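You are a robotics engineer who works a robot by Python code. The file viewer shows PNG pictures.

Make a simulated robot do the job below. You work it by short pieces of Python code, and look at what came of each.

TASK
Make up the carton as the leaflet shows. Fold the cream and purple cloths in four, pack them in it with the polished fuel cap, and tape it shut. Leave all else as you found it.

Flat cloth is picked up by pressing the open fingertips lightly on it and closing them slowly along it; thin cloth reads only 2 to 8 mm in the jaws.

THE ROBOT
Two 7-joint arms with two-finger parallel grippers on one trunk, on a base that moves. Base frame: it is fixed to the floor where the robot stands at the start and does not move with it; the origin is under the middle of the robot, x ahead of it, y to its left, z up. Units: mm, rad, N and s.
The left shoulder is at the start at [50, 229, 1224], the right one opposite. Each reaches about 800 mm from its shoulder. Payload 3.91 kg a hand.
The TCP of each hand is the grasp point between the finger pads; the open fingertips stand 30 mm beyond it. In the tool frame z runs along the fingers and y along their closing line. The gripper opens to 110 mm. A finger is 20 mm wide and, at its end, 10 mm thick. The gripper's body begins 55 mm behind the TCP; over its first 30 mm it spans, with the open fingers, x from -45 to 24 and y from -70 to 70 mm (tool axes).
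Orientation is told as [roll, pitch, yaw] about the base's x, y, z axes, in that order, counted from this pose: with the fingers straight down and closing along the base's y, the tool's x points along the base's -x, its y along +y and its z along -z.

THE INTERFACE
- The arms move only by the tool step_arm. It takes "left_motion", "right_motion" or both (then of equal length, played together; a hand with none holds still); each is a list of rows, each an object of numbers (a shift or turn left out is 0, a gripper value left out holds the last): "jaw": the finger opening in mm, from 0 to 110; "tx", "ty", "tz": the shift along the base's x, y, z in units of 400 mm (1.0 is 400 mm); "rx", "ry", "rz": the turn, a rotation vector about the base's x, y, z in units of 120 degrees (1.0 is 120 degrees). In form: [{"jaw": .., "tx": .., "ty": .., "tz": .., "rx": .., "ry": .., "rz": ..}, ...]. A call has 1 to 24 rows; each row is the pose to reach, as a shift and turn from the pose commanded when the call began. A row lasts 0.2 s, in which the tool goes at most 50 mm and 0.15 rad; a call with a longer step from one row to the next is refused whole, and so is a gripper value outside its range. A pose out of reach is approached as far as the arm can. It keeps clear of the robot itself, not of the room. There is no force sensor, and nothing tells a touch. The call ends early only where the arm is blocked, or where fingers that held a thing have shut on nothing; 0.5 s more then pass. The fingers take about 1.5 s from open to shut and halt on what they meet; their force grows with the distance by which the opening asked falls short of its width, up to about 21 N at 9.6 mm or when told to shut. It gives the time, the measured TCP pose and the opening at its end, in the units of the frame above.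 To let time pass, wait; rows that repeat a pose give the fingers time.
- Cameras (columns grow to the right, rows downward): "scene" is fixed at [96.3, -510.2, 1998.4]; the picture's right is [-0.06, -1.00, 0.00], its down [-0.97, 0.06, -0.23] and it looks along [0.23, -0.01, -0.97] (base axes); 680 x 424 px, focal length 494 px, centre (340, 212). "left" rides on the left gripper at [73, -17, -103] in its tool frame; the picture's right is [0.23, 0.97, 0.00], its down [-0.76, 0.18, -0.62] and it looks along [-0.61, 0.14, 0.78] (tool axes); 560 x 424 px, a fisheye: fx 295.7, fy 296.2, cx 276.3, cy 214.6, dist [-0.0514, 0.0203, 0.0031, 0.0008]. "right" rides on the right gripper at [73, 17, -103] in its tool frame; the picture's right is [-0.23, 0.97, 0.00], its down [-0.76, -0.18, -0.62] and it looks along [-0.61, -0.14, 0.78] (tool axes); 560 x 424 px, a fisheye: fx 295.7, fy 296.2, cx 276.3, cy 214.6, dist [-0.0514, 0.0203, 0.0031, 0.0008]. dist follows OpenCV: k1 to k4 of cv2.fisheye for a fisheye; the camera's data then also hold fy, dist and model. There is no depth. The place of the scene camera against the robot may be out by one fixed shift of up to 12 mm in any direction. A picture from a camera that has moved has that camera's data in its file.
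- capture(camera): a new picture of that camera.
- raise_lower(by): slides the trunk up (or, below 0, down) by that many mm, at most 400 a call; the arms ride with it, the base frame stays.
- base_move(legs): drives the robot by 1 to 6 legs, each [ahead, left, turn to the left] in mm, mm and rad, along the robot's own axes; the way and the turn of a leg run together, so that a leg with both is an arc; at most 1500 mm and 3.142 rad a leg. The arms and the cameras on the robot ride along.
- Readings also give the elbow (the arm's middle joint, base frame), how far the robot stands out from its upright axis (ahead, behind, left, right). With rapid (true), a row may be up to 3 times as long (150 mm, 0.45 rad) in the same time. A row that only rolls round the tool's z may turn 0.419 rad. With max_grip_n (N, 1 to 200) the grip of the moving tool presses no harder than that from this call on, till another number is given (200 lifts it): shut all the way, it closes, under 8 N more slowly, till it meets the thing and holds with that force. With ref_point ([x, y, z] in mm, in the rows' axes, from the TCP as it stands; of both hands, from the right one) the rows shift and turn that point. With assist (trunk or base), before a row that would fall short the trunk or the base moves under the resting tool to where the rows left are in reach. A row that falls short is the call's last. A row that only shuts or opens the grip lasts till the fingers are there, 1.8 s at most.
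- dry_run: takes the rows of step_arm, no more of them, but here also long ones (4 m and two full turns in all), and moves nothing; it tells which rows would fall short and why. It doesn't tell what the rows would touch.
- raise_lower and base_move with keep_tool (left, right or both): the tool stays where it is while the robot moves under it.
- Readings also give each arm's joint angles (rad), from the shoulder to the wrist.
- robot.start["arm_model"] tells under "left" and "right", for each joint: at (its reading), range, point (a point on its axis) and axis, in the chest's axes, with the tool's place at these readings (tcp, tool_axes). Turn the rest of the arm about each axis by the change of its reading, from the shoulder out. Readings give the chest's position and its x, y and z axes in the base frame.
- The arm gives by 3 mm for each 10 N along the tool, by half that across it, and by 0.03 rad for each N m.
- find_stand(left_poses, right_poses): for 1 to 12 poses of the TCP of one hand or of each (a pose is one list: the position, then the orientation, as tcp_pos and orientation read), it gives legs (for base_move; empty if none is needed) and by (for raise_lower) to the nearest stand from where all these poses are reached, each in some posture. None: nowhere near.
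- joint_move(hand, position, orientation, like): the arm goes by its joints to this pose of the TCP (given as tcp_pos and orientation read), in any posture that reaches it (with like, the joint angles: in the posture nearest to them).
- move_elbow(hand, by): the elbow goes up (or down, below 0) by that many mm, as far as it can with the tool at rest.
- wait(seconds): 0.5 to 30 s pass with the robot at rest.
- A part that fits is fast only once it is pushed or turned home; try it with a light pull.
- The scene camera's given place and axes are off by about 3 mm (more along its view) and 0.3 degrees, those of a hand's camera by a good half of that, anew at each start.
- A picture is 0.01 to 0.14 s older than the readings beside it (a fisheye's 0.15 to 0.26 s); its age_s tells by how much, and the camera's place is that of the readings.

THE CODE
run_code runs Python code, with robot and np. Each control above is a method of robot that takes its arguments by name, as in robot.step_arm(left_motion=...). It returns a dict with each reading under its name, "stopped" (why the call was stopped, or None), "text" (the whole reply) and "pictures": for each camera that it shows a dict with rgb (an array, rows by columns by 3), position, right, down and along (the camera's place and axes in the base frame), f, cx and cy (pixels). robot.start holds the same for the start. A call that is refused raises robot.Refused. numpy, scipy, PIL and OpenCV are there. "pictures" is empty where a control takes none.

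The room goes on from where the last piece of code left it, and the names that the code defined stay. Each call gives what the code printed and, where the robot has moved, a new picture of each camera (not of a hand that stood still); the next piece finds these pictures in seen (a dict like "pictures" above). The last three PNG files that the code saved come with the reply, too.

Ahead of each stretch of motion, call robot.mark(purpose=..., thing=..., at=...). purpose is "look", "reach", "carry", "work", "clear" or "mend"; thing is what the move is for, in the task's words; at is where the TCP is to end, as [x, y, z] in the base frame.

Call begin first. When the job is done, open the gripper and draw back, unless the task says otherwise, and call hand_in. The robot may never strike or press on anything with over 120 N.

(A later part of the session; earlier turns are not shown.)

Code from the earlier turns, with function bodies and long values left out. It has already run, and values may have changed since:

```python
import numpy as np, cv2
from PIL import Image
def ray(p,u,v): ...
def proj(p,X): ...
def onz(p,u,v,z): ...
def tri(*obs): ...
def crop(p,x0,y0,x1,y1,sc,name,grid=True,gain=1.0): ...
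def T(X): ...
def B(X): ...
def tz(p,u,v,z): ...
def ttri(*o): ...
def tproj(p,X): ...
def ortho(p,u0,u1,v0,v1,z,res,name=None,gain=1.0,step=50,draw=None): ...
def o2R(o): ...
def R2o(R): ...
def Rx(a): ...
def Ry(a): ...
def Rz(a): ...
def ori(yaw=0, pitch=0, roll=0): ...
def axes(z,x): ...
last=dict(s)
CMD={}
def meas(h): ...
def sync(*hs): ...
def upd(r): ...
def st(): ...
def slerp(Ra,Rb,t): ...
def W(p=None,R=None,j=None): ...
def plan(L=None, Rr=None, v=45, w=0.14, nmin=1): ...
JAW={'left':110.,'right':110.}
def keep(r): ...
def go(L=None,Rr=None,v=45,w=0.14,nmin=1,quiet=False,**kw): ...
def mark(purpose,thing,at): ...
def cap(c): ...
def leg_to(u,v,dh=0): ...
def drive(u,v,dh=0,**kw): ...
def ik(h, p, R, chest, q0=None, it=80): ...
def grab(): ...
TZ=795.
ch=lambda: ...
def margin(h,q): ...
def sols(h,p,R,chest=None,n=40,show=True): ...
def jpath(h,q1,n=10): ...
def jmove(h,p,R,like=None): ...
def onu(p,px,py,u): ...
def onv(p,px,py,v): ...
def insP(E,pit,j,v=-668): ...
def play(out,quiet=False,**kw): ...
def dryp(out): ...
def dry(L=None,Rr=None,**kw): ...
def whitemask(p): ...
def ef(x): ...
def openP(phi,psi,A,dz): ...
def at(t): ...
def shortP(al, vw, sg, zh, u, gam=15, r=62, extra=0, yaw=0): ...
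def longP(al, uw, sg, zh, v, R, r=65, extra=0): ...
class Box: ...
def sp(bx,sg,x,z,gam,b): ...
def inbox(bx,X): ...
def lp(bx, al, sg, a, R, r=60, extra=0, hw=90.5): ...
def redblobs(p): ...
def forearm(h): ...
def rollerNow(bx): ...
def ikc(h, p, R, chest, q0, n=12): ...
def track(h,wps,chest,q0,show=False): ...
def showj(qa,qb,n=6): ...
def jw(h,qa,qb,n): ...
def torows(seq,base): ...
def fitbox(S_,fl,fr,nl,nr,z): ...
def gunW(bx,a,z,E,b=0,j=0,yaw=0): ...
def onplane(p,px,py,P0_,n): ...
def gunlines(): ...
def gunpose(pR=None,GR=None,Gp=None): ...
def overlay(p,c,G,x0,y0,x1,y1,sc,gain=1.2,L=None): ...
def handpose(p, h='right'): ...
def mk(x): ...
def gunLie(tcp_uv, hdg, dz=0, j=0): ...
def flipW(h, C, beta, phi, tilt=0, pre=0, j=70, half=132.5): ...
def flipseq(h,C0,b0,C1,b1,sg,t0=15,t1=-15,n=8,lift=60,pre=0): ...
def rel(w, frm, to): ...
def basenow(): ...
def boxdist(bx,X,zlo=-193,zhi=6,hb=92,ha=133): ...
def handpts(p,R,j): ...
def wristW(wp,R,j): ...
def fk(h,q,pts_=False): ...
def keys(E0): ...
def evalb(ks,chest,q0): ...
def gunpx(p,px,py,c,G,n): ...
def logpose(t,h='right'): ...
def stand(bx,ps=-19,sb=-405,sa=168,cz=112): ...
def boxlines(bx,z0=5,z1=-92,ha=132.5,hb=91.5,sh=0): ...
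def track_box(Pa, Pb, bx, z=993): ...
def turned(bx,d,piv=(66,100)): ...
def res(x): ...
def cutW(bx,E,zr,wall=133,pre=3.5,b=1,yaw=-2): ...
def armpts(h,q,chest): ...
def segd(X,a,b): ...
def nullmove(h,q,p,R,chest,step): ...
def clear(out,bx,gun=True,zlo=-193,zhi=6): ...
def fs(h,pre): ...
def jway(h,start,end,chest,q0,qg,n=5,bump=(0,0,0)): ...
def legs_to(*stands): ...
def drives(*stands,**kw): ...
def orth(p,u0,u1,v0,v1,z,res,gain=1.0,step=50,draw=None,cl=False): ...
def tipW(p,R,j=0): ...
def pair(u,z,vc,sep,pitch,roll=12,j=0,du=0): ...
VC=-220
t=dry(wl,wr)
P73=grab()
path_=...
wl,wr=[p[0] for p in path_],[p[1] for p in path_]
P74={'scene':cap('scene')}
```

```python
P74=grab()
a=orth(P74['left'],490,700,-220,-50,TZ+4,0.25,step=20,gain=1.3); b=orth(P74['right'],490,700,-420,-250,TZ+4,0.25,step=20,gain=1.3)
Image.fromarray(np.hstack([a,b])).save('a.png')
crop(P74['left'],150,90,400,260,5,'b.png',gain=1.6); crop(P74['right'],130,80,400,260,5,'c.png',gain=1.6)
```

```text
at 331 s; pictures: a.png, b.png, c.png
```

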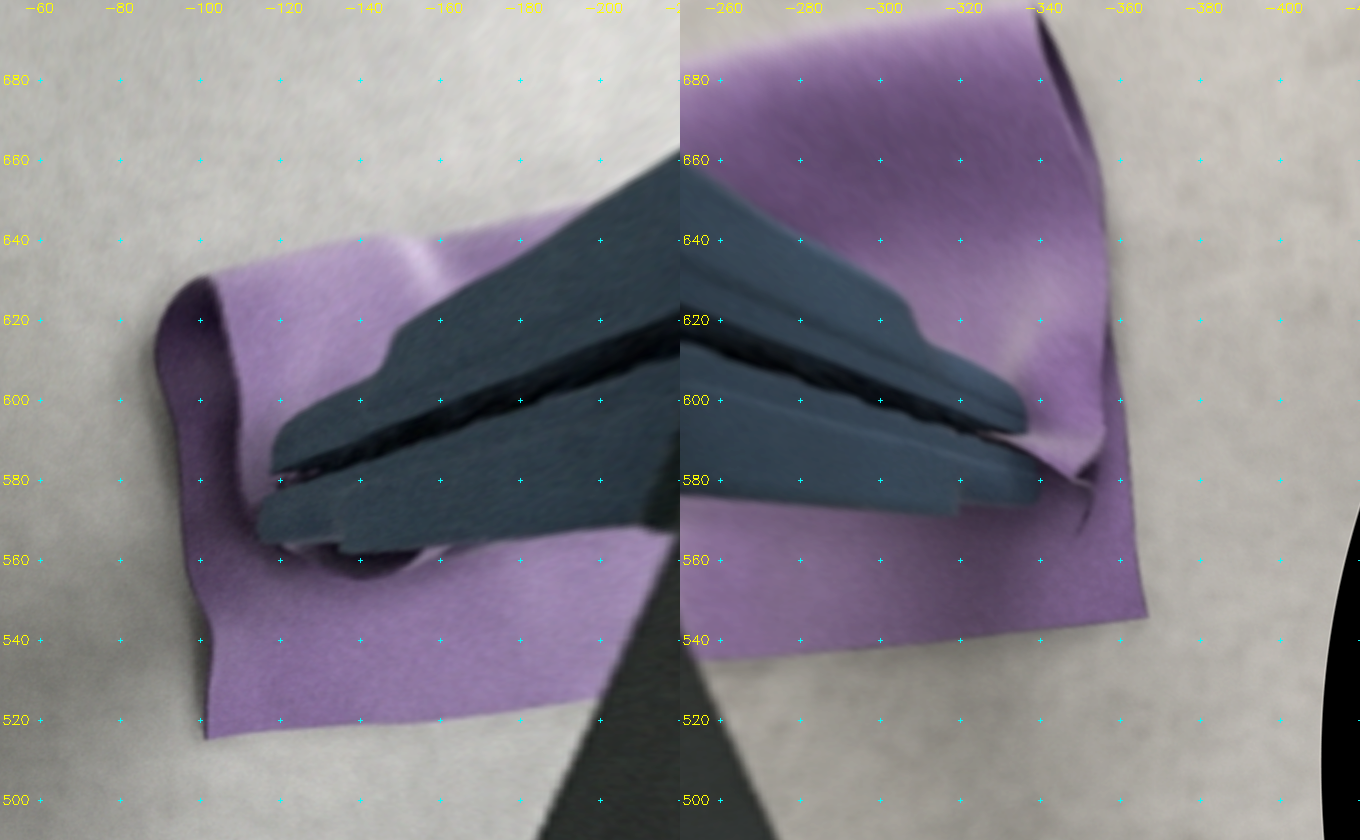

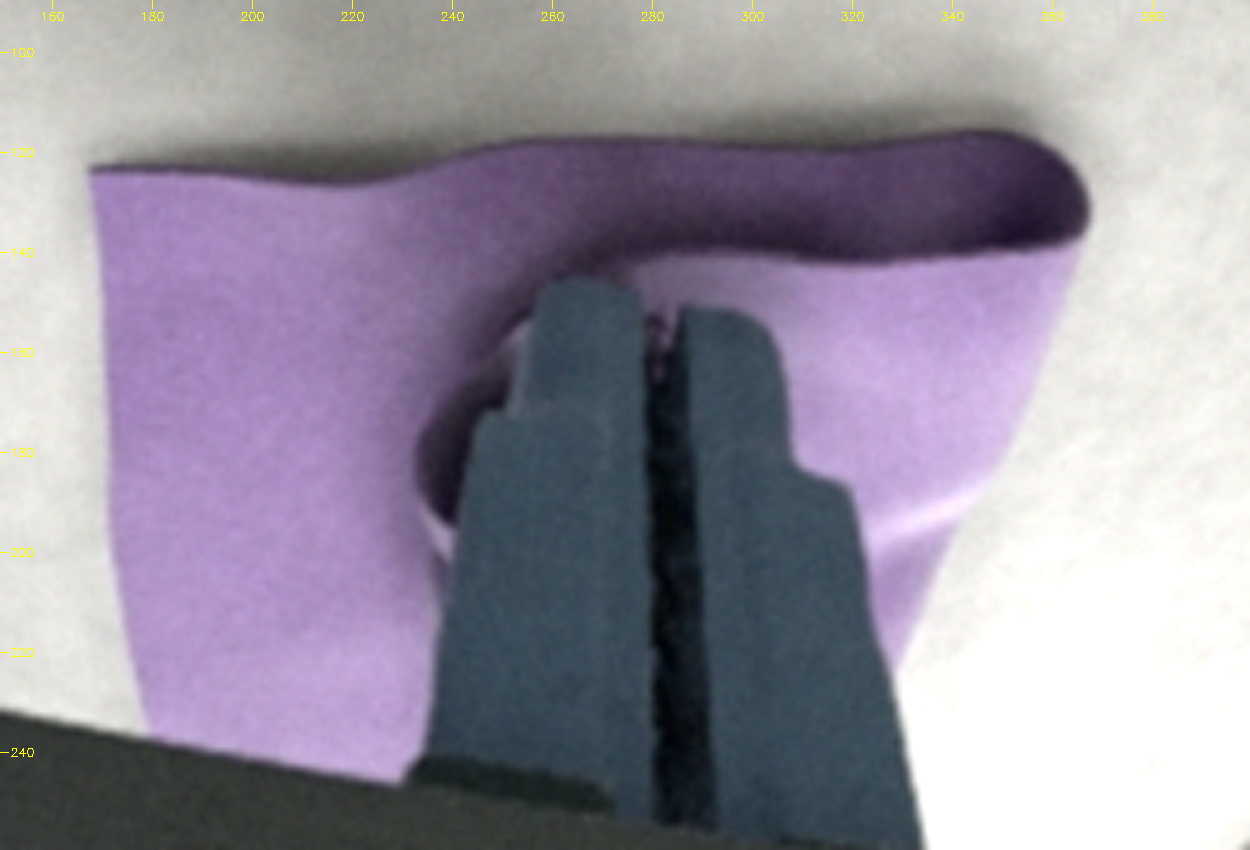

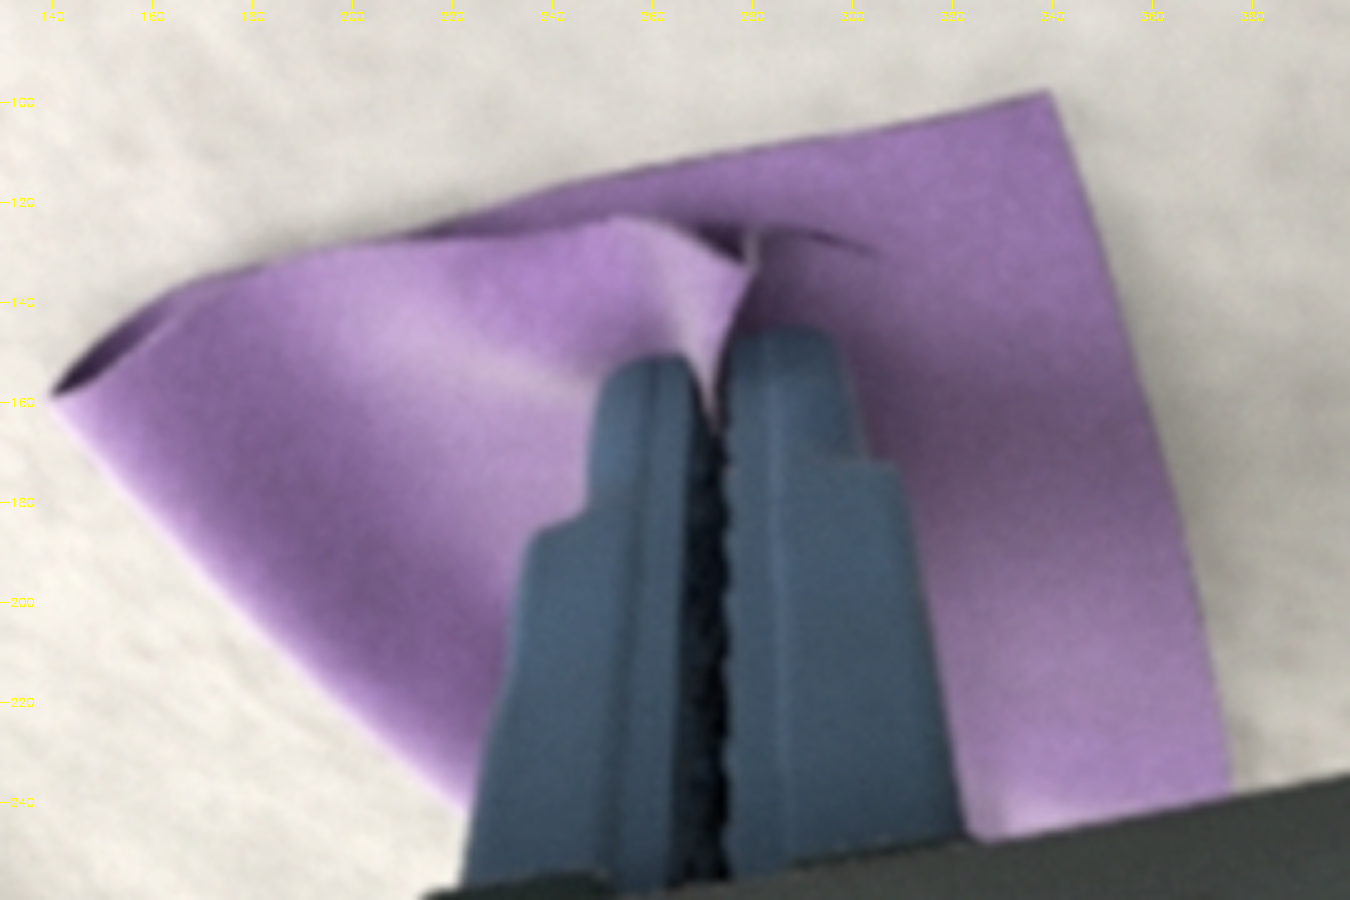

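```python
RL_,RR_=ori(-90,20,-12),ori(90,20,12)
mark('work','purple cloth',(608,-112,845))
go([tipW((590,-120,TZ+26),RL_),tipW((615,-119,TZ+20),RL_)],[tipW((583,-338,TZ+15),RR_),tipW((583,-340,TZ+14),RR_)],v=14,quiet=True)
mark('clear','purple cloth',(560,-360,930))
go([tipW((614,-119,TZ+21),RL_,22),tipW((612,-118,TZ+24),RL_,36),tipW((606,-112,TZ+50),RL_,38),tipW((585,-85,TZ+110),RL_,38)],
   [tipW((582,-340,TZ+15),RR_,20),tipW((581,-341,TZ+19),RR_,32),tipW((576,-346,TZ+48),RR_,34),tipW((560,-385,TZ+110),RR_,34)],v=[45,45,18,35],nmin=[3,2,1,1])
ortho(cap('scene'),470,730,-420,-30,TZ+4,0.35,'a.png',gain=1.2)
```

```text
left p [574.8 -78.9 932.7] err [0.1 0.3 0.1] rerr [-0.3  0.3  0.2] z [ 0.34 -0.2  -0.92] x [-0.    0.98 -0.21] w 36.1 q [ 1.47  0.84 -1.77  2.06  1.08 -1.08 -0.17] elb [ 402.  232. 1172.]
right p [ 550.  -390.7  932.5] err [ 0.3  0.1 -0.1] rerr [0.  0.  0.2] z [ 0.34  0.2  -0.92] x [ 0.   -0.98 -0.21] w 35.0 q [ 1.38  1.01 -1.69  2.17  1.05 -1.09 -0.26] elb [ 356. -694. 1162.]
base [ 130. -214.] -0.006 chest [ 129. -213. 1199.] out [480.0, 300.0, 510.0, 540.0] t 335.4 stopped None
at 335 s; pictures: scene, right, left, a.png
```

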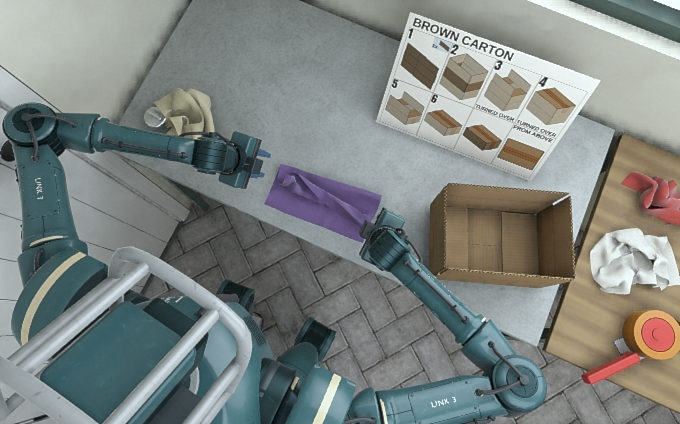

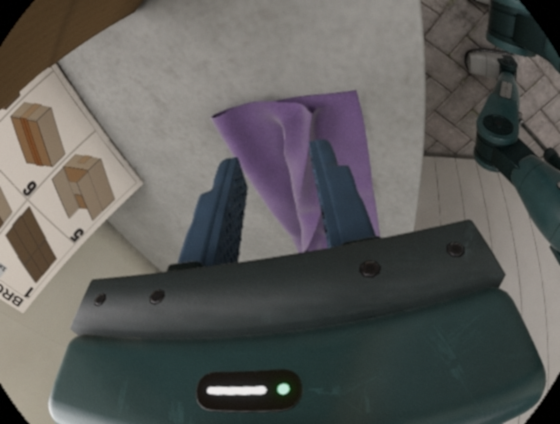

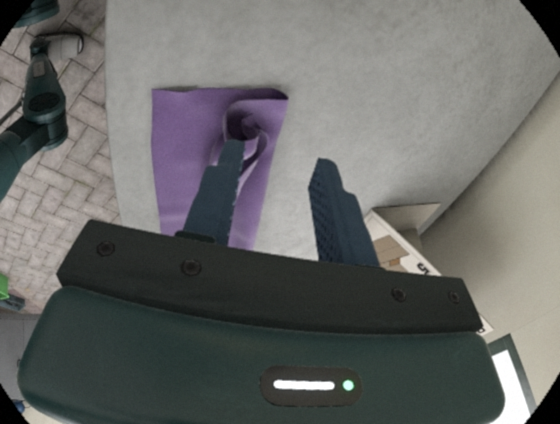

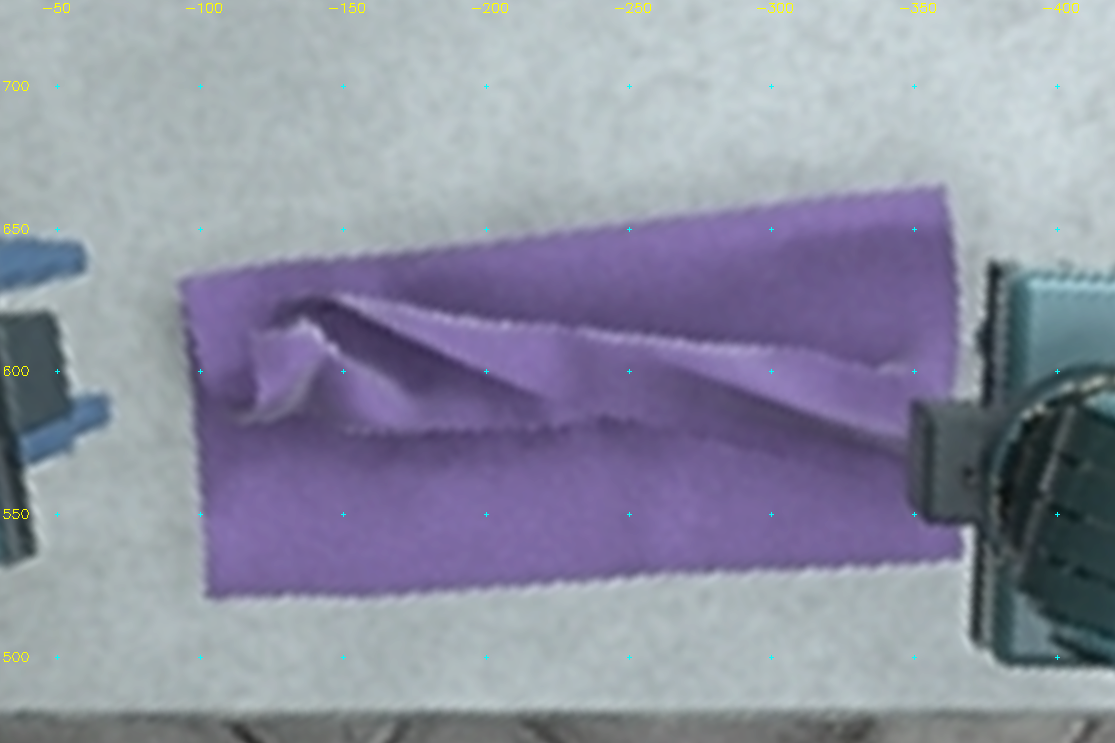

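```python
P75=grab()
crop(P75['left'],140,70,310,260,6,'a.png',gain=1.9); crop(P75['right'],200,75,390,260,6,'b.png',gain=1.8)
a=orth(P75['left'],500,690,-240,-70,TZ+10,0.25,step=20,gain=1.3,cl=True); b=orth(P75['right'],500,690,-400,-230,TZ+10,0.25,step=20,gain=1.3,cl=True)
Image.fromarray(np.hstack([a,b])).save('c.png')
```

```text
at 335 s; pictures: a.png, b.png, c.png
```

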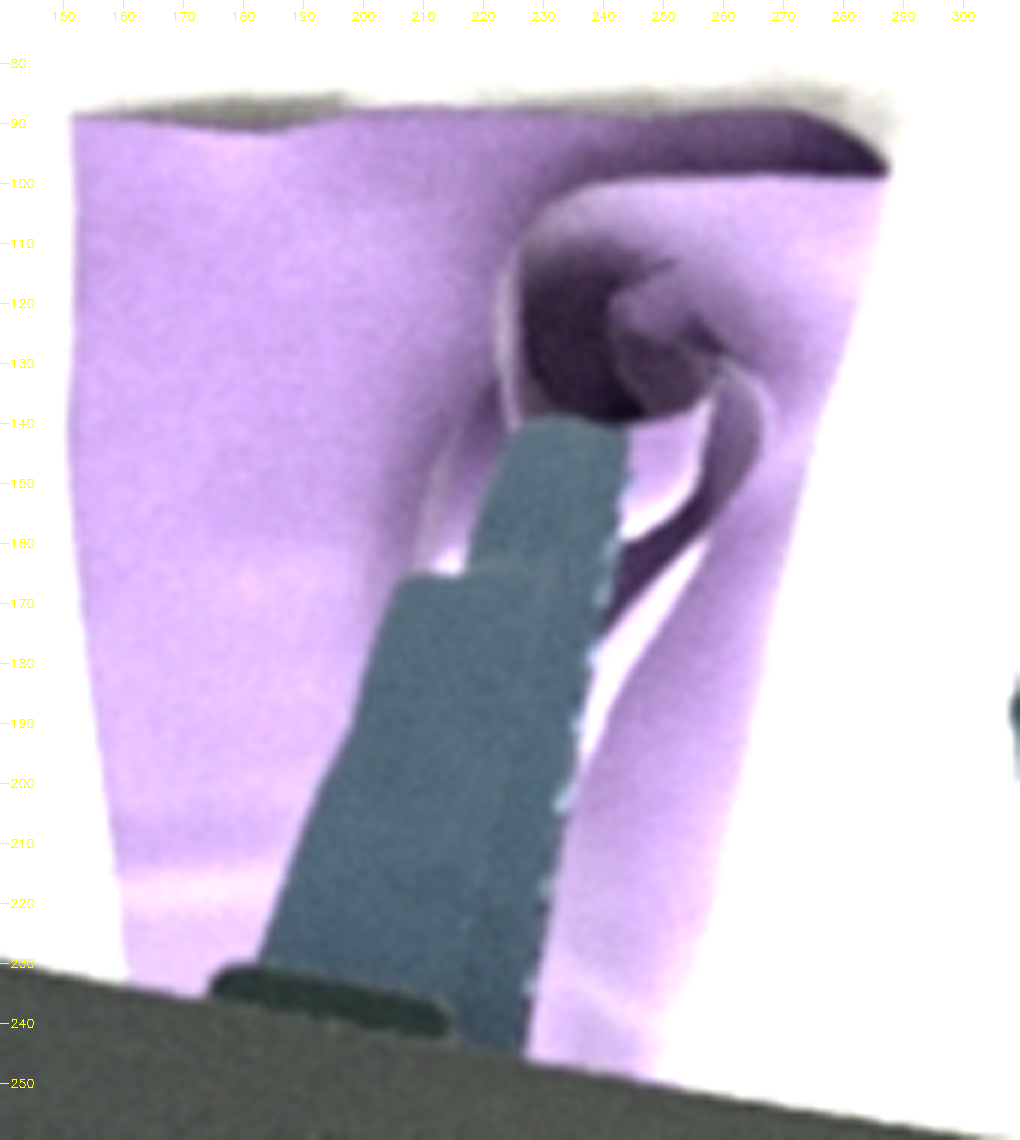

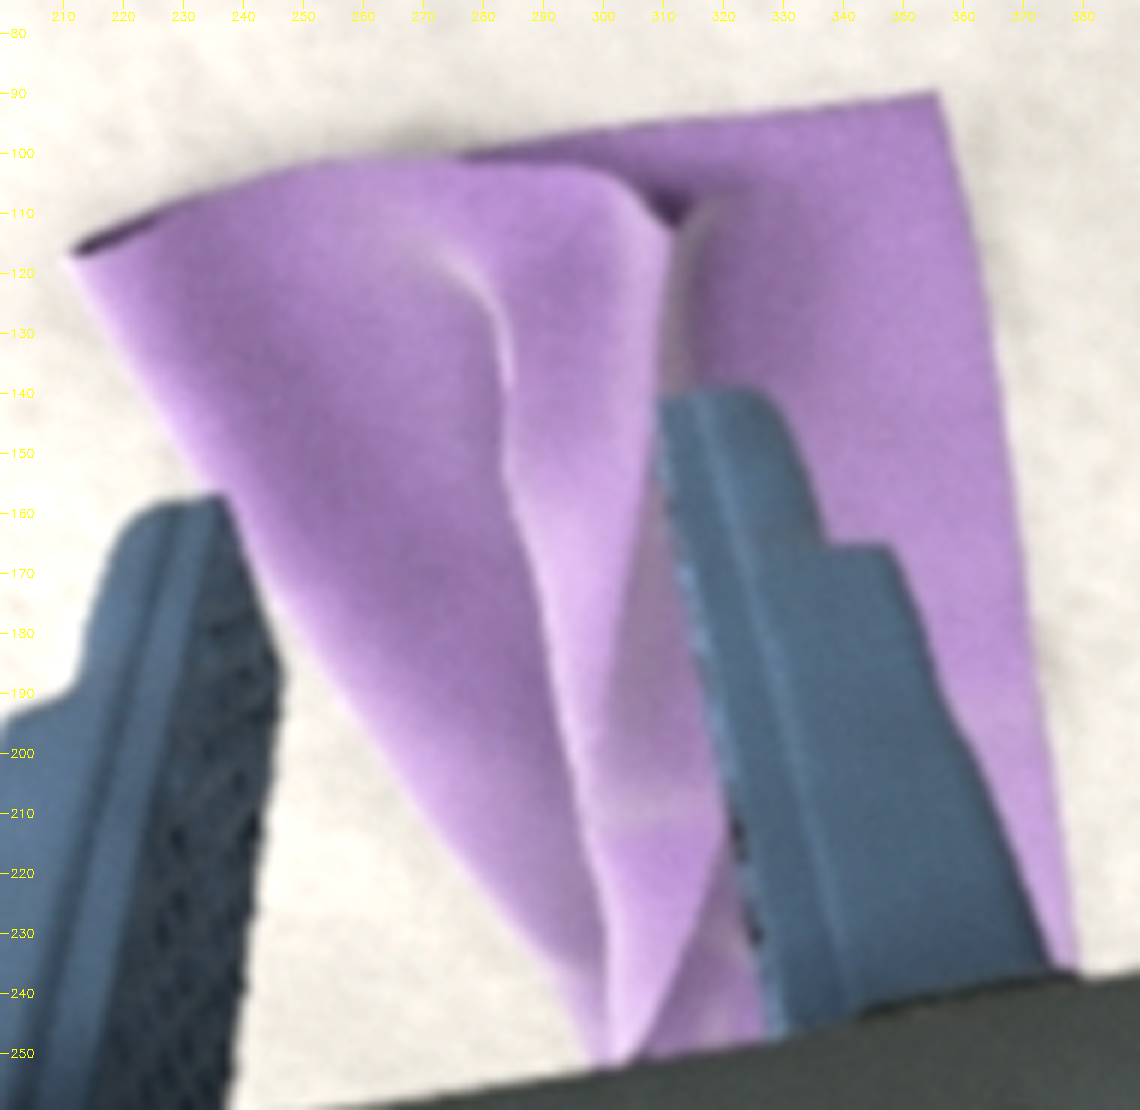

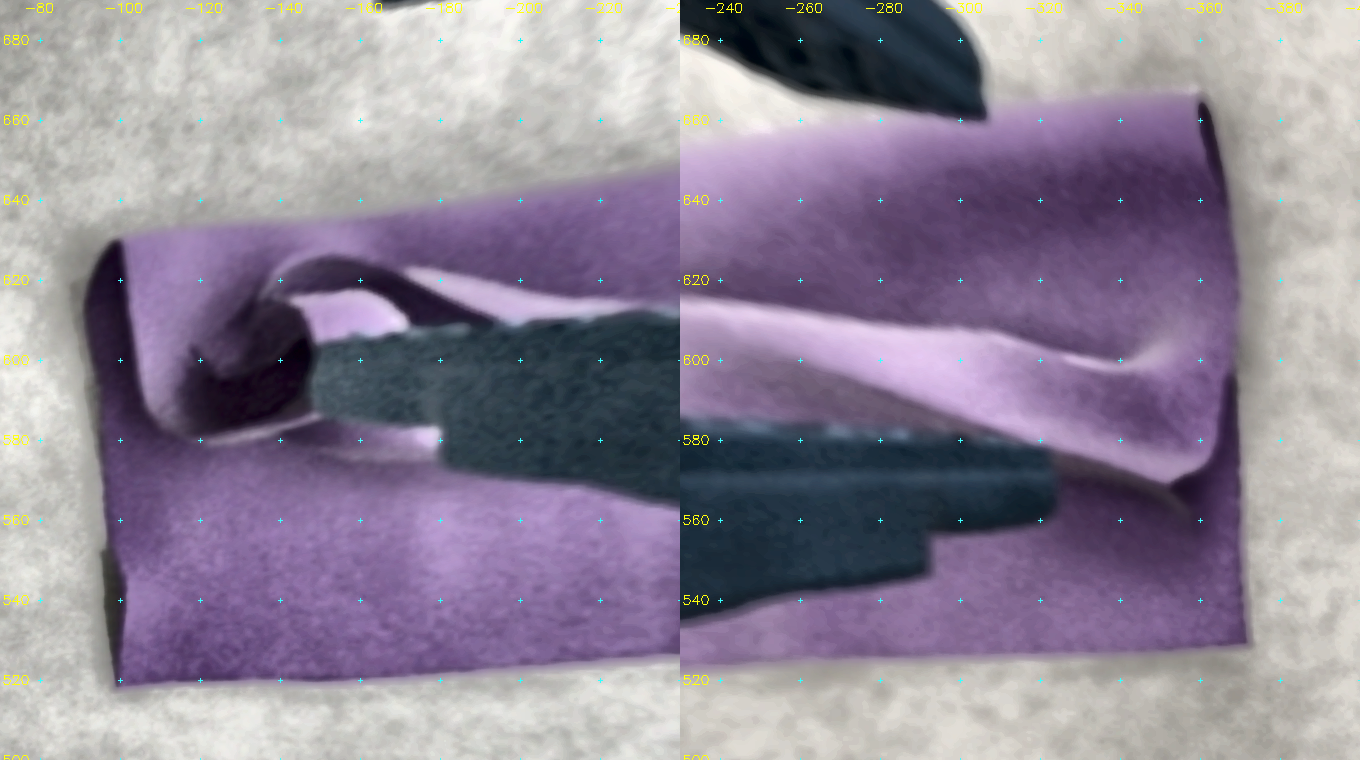

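```python
cl=tz(P75['left'],151,88.5,TZ+2); cr=tz(P75['right'],355.5,90,TZ+2); print(cl,cr, tz(P75['scene'],265,203.5,TZ+2),tz(P75['scene'],359,241,TZ+2))
print(tz(P75['left'],152,150,TZ+2),tz(P75['right'],366,140,TZ+2))
d_=(cl-cr); d_[2]=0; Wd=np.linalg.norm(d_); d_/=Wd; n_=np.array([d_[1],-d_[0],0]); yw=np.degrees(np.arctan2(n_[1],n_[0])); print(Wd,n_,yw)
gl=cl-26*d_+12*n_; gr=cr+26*d_+12*n_
Rp=ori(yw,8)
wl=[tipW([gl[0],gl[1]+12,TZ+40],Rp,30),tipW([gl[0],gl[1],TZ+12],Rp,30),tipW([gl[0],gl[1],TZ+2.5],Rp,30)]
wr=[tipW([gr[0],gr[1]-12,TZ+40],Rp,30),tipW([gr[0],gr[1],TZ+12],Rp,30),tipW([gr[0],gr[1],TZ+2.5],Rp,30)]
t=dry(wl,wr)
if 'every row' in t:
    mark('mend','purple cloth',wr[-1][0]); go(wl,wr,v=[40,20,5])
```

```text
[ 517.324 -102.925  797.   ] [ 530.054 -367.811  797.   ] [ 522.255 -104.639  797.   ] [ 534.929 -357.951  797.   ]
[ 520.623 -167.175  797.   ] [ 527.338 -316.203  797.   ]
265.1920830228115 [0.999 0.048 0.   ] 2.751519853836684
every row is in reach
left p [ 525.8 -128.4  830.9] err [-0.5 -0.1  3.7] rerr [ 0.1 -0.1 -0. ] z [ 0.14  0.   -0.99] x [-0.99 -0.05 -0.14] w 30.2 q [ 1.11  0.54 -1.64  1.87  0.96 -1.38  1.45] elb [ 428.  157. 1076.]
right p [ 536.9 -340.9  835.8] err [0.3 0.4 8.6] rerr [ 0.5 -0.4 -0.1] z [ 0.15  0.01 -0.99] x [-0.99 -0.04 -0.15] w 28.6 q [ 1.09  0.66 -1.58  1.89  0.97 -1.36  1.25] elb [ 405. -617. 1080.]
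base [ 130. -214.] -0.006 chest [ 127. -213. 1200.] out [440.0, 300.0, 430.0, 460.0] t 338.9 stopped None
at 339 s; pictures: scene, right, left
```

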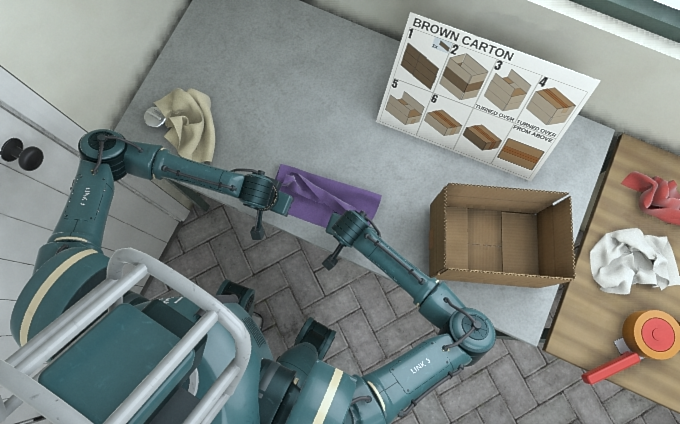

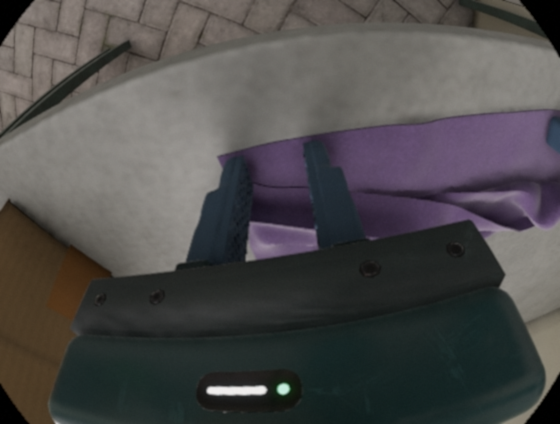

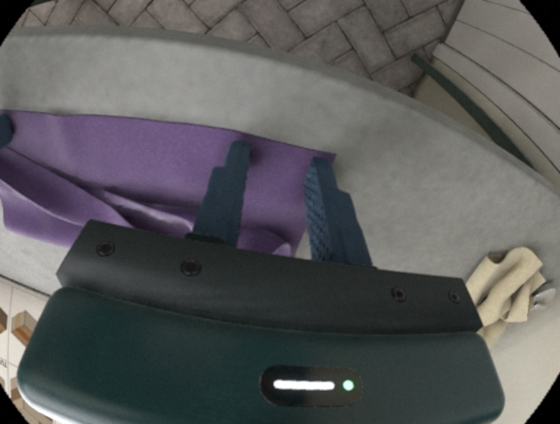

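```python
P76=grab()
crop(P76['right'],200,120,380,260,6,'a.png',gain=1.8); crop(P76['left'],190,120,370,260,6,'b.png',gain=1.8)
for h in('right','left'):
    p,R=meas(h); j=last[h+'_width']
    print(h,[tproj(P76[h],p+R@[x,y,30]).round().tolist() for x in(10,-10) for y in(-j/2,j/2)])
print(tz(P76['right'],280,187,TZ+6),tz(P76['right'],280,143,TZ+3))
```

```text
right [[245.0, 157.0], [300.0, 145.0], [255.0, 189.0], [307.0, 179.0]]
left [[251.0, 142.0], [309.0, 154.0], [244.0, 176.0], [299.0, 186.0]]
[ 559.217 -341.822  801.   ] [ 531.939 -336.899  798.   ]
at 339 s; pictures: a.png, b.png
```

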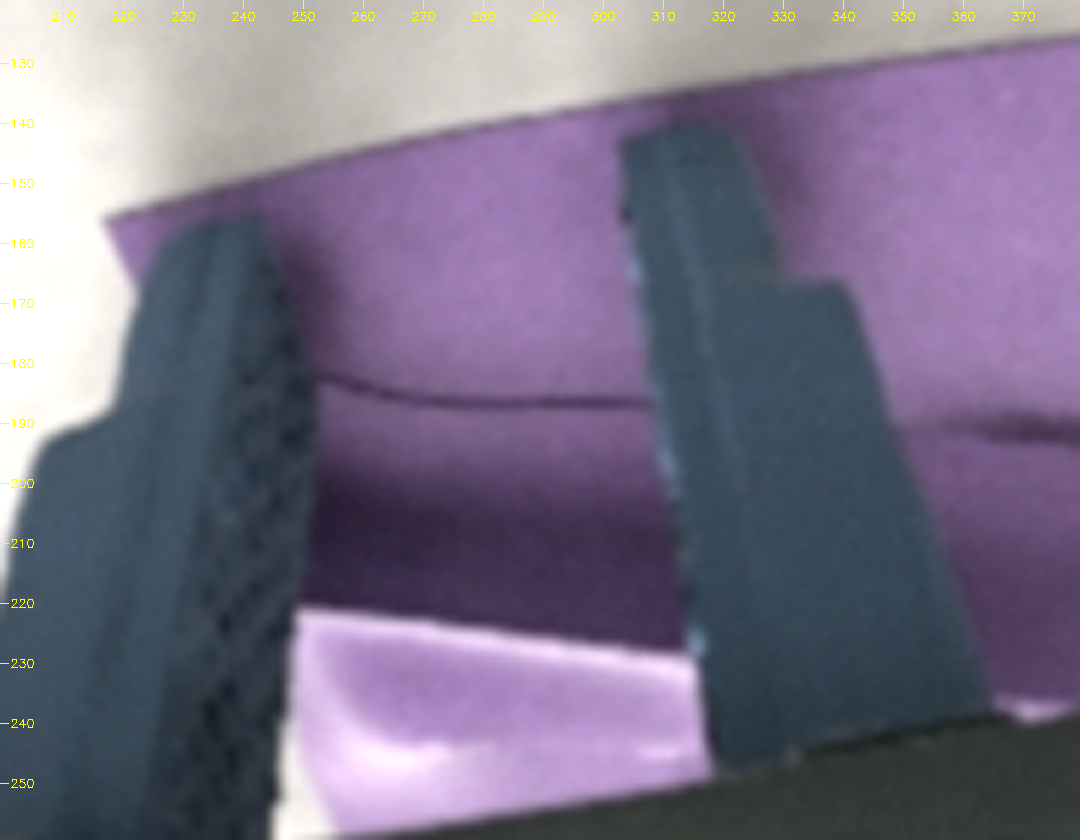

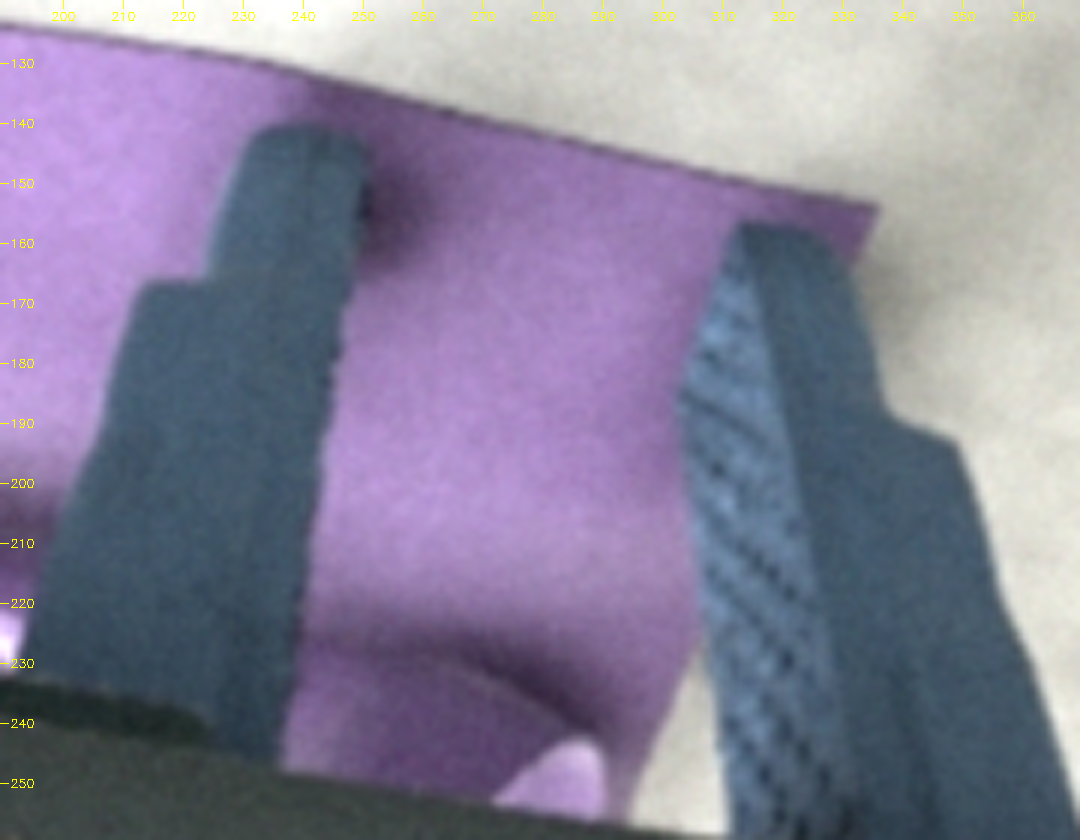

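```python
gr2=gr-5*n_
mark('mend','purple cloth',[gr2[0],gr2[1],833])
go([tipW([gl[0],gl[1],TZ+4],Rp,30),None,None],[tipW([gr[0],gr[1],TZ+14],Rp,30),tipW([gr2[0],gr2[1],TZ+13],Rp,30),tipW([gr2[0],gr2[1],TZ+8],Rp,30)],v=15,quiet=True)
print(meas('left')[0][2]-CMD['left'][0][2],meas('right')[0][2]-CMD['right'][0][2],meas('right')[0][2])
def pinch(hands,n=5,dz=-.6):
    o={}
    for h in hands:
        p,R=CMD[h]; j=JAW[h]; js=list(np.linspace(j,12,n))[1:]+[0]
        o[h]=[(p+[0,0,dz*(i+1)/len(js)+.25*(-1)**i],R,jj) for i,jj in enumerate(js)]+[(p+[0,0,dz],R,0)]
    return play(o)
pinch(['left','right'])
```

```text
2.191957937752818 2.8919579377528635 835.6
left p [ 526.4 -128.   830.8] err [0.  0.3 2.7] rerr [-0.  -0.2  0. ] z [ 0.14 -0.   -0.99] x [-0.99 -0.05 -0.14] w 1.1 q [ 1.11  0.54 -1.64  1.87  0.96 -1.38  1.46] elb [ 428.  158. 1076.]
right p [ 531.5 -340.2  835.5] err [-0.1  1.3  3.4] rerr [ 0.3 -0.2  0.1] z [ 0.14  0.   -0.99] x [-0.99 -0.05 -0.14] w 3.6 q [ 1.08  0.67 -1.58  1.91  0.96 -1.37  1.26] elb [ 404. -619. 1079.]
base [ 130. -214.] -0.006 chest [ 129. -213. 1199.] out [440.0, 300.0, 430.0, 460.0] t 346.8 stopped None
at 347 s; pictures: scene, right, left
```

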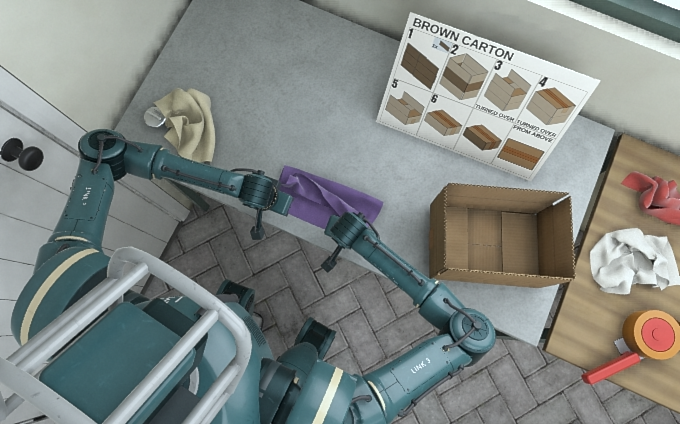

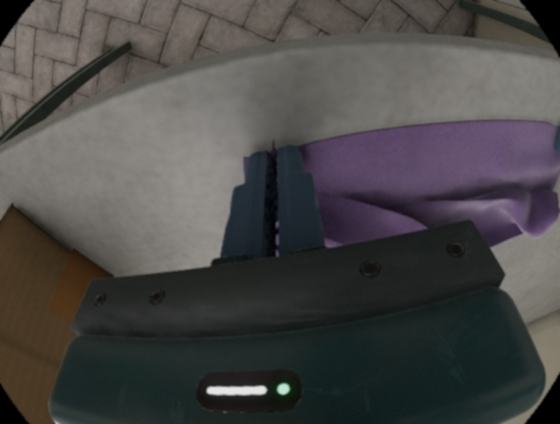

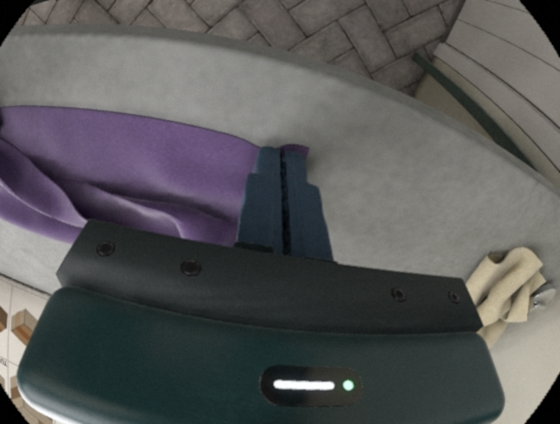

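```python
P77=grab()
mark('mend','purple cloth',[535,-335,900])
go([tipW([gl[0]+6,gl[1]-5,TZ+30],Rp,0),tipW([gl[0]+14,gl[1]-6,TZ+70],Rp,0)],[tipW([gr2[0]+6,gr2[1]+5,TZ+35],Rp,0),tipW([gr2[0]+14,gr2[1]+6,TZ+75],Rp,0)],v=20)
crop(cap('left'),150,100,370,260,5,'a.png',gain=1.6)
```

```text
left p [ 539.7 -133.8  894.9] err [-0.7  0.5  0.2] rerr [-0.1 -0.1  0.1] z [ 0.14 -0.   -0.99] x [-0.99 -0.05 -0.14] w 0.3 q [ 1.21  0.54 -1.54  1.92  1.09 -1.5   1.44] elb [ 439.  157. 1102.]
right p [ 545.7 -335.3  900.3] err [0.1 0.2 0.6] rerr [ 0.1 -0.  -0. ] z [ 0.14  0.   -0.99] x [-0.99 -0.05 -0.14] w 0.0 q [ 1.2   0.66 -1.51  1.96  1.11 -1.49  1.25] elb [ 419. -618. 1108.]
base [ 130. -214.] -0.006 chest [ 129. -213. 1198.] out [450.0, 300.0, 430.0, 460.0] t 348.2 stopped None
at 348 s; pictures: scene, right, left, a.png
```

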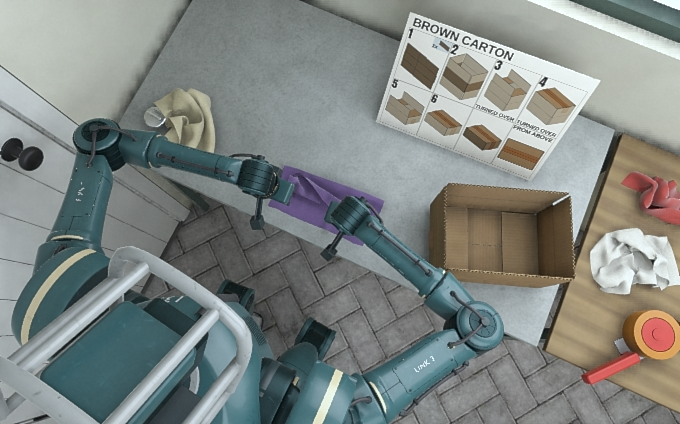

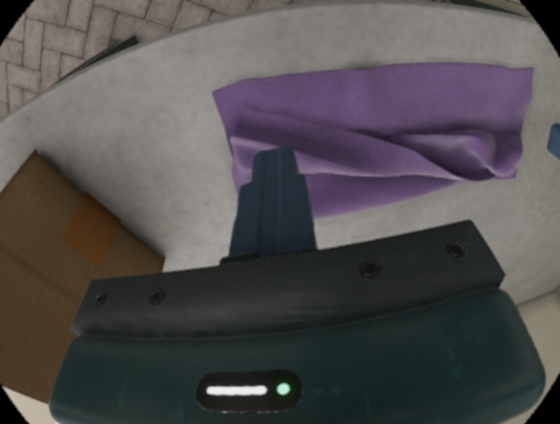

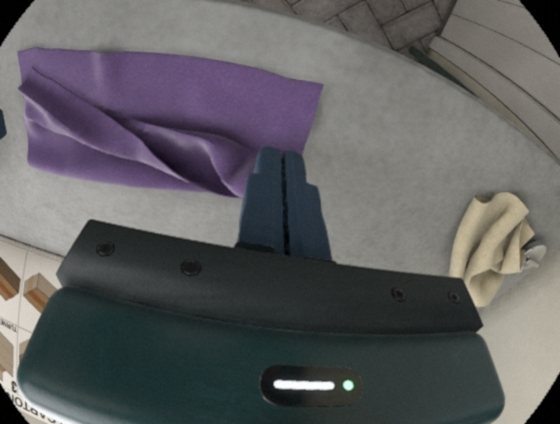

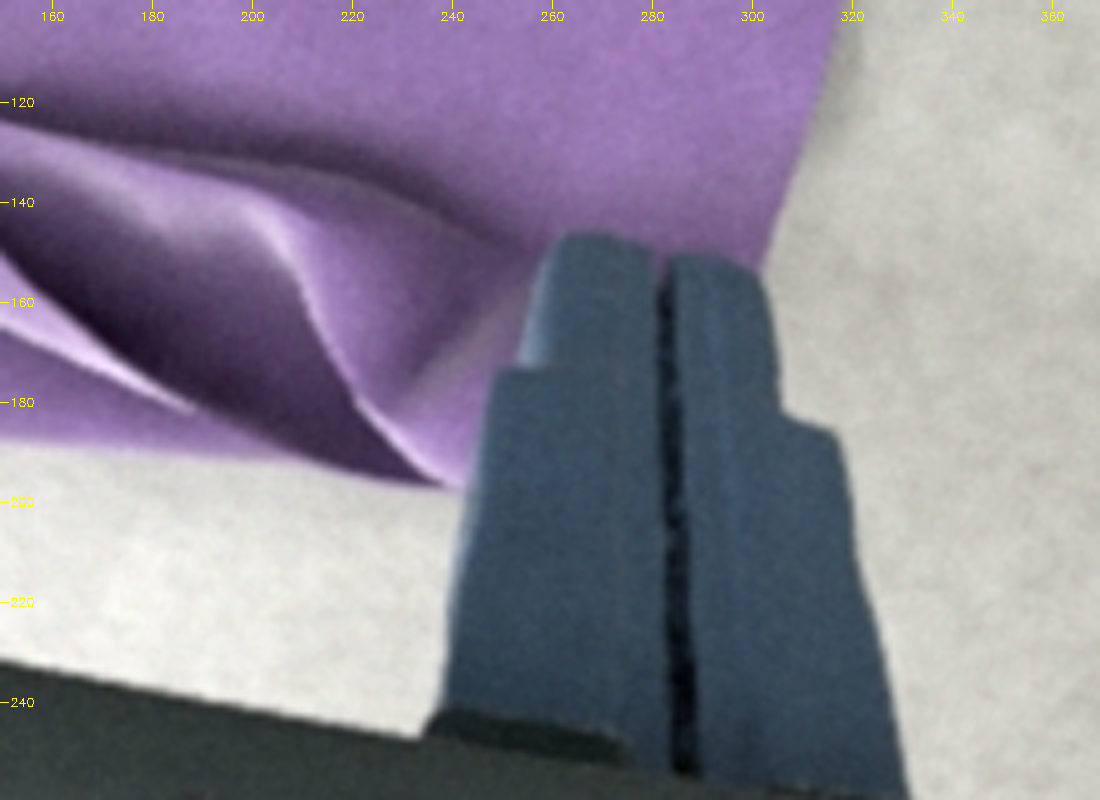

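```python
P78=grab()
cl=tz(P78['left'],323,85,TZ+4); cr=tz(P78['right'],213,91,TZ+7); print(cl,cr,'other cam',tz(P78['right'],533,68,TZ+7),tz(P78['left'],18.5,50,TZ+4))
d_=(cl-cr); d_[2]=0; Wd=np.linalg.norm(d_); d_/=Wd; n_=np.array([d_[1],-d_[0],0]); yw=np.degrees(np.arctan2(n_[1],n_[0])); print(Wd,yw)
print('top corner',tz(P78['right'],238,107,TZ+10))
J=40
gl=cl-(11+J/2)*d_+7*n_; gr=cr+(11+J/2)*d_+7*n_; Rp=ori(yw,0)
ZL,ZR=4.7,9.4   # cloth top in each arm's own reading
wl=[tipW([gl[0],gl[1],TZ+18],Rp,J),tipW([gl[0],gl[1],TZ+ZL-2.5],Rp,J)]
wr=[tipW([gr[0],gr[1],TZ+22],Rp,J),tipW([gr[0],gr[1],TZ+ZR-2.5],Rp,J)]
mark('mend','purple cloth',wr[-1][0]); go(wl,wr,v=[20,6])
```

```text
[ 516.456 -111.675  799.   ] [ 526.265 -373.406  802.   ] other cam [ 522.434 -105.647  802.   ] [ 522.867 -366.011  799.   ]
261.91428554476283 2.146220431233216
top corner [ 541.394 -359.042  805.   ]
left p [ 523.8 -142.   830. ] err [-0.8  0.3  2.8] rerr [-0.1 -0.5  0.3] z [ 0.01 -0.   -1.  ] x [-1.   -0.04 -0.01] w 40.3 q [ 1.11  0.48 -1.6   1.77  1.12 -1.42  1.37] elb [ 436.  140. 1073.]
right p [ 532.3 -341.4  835.3] err [0.2 0.7 3.4] rerr [-0.1 -0.1  0.2] z [ 0. -0. -1.] x [-1.   -0.04 -0.  ] w 39.5 q [ 1.09  0.63 -1.54  1.81  1.13 -1.42  1.16] elb [ 411. -610. 1079.]
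base [ 130. -214.] -0.006 chest [ 128. -213. 1199.] out [450.0, 300.0, 410.0, 450.0] t 349.7 stopped None
at 350 s; pictures: scene, right, left
```

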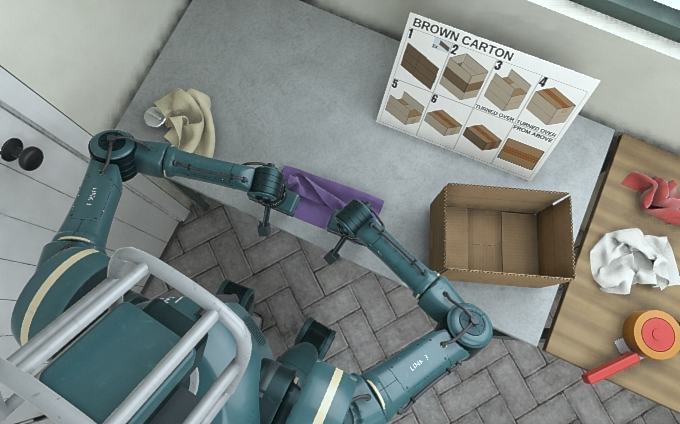

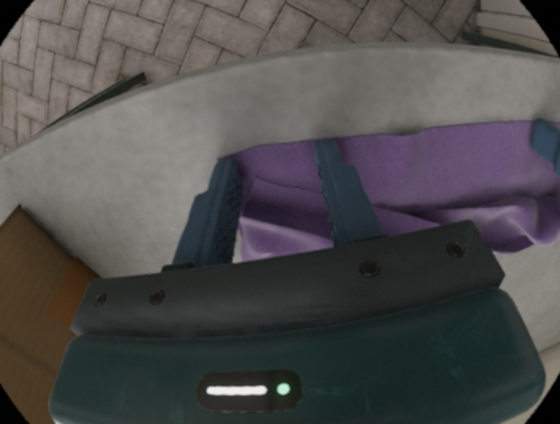

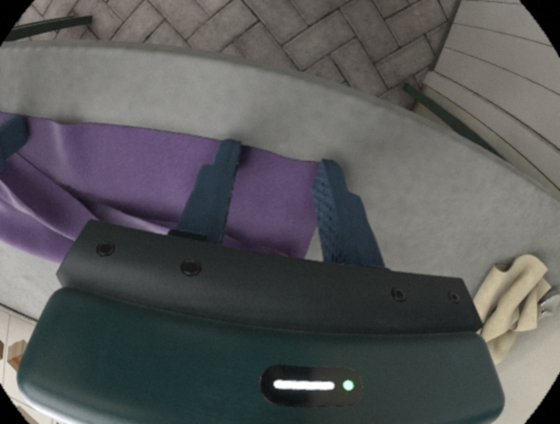

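```python
P79=grab()
def sweep(dirs,n=6,j1=0,dz=0):
    # close (or open) while the finger on the side of dirs[h] stays where it is
    o={}
    for h,dv in dirs.items():
        p,R=CMD[h]; j=JAW[h] if JAW[h]>0 else 3.; je=max(j1,3.)
        js=np.linspace(j,je,n+1)[1:]
        o[h]=[(p+np.asarray(dv)*(j-jj)/2+[0,0,dz*(i+1)/n],R,(jj if (jj>12 or j1>0) else 0)) for i,jj in enumerate(js)]
        o[h].append((o[h][-1][0],R,j1))
    return play(o)
mark('mend','purple cloth',CMD['right'][0]+18*d_)
sweep({'left':-d_,'right':d_},n=7)
P80={'left':cap('left'),'right':cap('right')}
go([W(CMD['left'][0]+[4,-2,25]),W(CMD['left'][0]+[12,-2,60])],[W(CMD['right'][0]+[4,2,25]),W(CMD['right'][0]+[12,2,60])],v=18)
Image.fromarray(np.hstack([P80['right']['rgb'][80:270,130:430],P80['left']['rgb'][80:270,130:430]])).resize((1500,475),Image.BICUBIC).save('a.png')
```

```text
left p [ 525.5 -159.7  830.1] err [0.2 1.1 2.9] rerr [-0.1 -0.3  0.1] z [ 0.01 -0.   -1.  ] x [-1.   -0.04 -0.  ] w 5.6 q [ 1.11  0.42 -1.6   1.73  1.12 -1.43  1.38] elb [ 441.  125. 1070.]
right p [ 531.3 -323.4  835.1] err [-0.1  0.3  3.2] rerr [ 0.1 -0.3 -0.1] z [ 0.  0. -1.] x [-1.   -0.04 -0.  ] w 6.7 q [ 1.1   0.58 -1.56  1.8   1.13 -1.42  1.21] elb [ 419. -598. 1078.]
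base [ 130. -214.] -0.006 chest [ 128. -213. 1200.] out [450.0, 300.0, 390.0, 440.0] t 351.7 stopped None
left p [ 536.6 -162.5  887.4] err [-0.7  0.4  0.2] rerr [-0.1 -0.1  0.3] z [ 0. -0. -1.] x [-1.   -0.04 -0.  ] w 2.5 q [ 1.22  0.43 -1.54  1.78  1.23 -1.52  1.39] elb [ 453.  126. 1099.]
right p [ 543.3 -321.7  892.3] err [-0.1  0.   0.4] rerr [ 0.1 -0.1  0. ] z [ 0.  0. -1.] x [-1.   -0.04 -0.  ] w 2.8 q [ 1.19  0.59 -1.49  1.84  1.23 -1.52  1.2 ] elb [ 429. -599. 1102.]
base [ 130. -214.] -0.006 chest [ 129. -213. 1199.] out [460.0, 300.0, 390.0, 440.0] t 353.1 stopped None
at 353 s; pictures: scene, right, left, a.png
```

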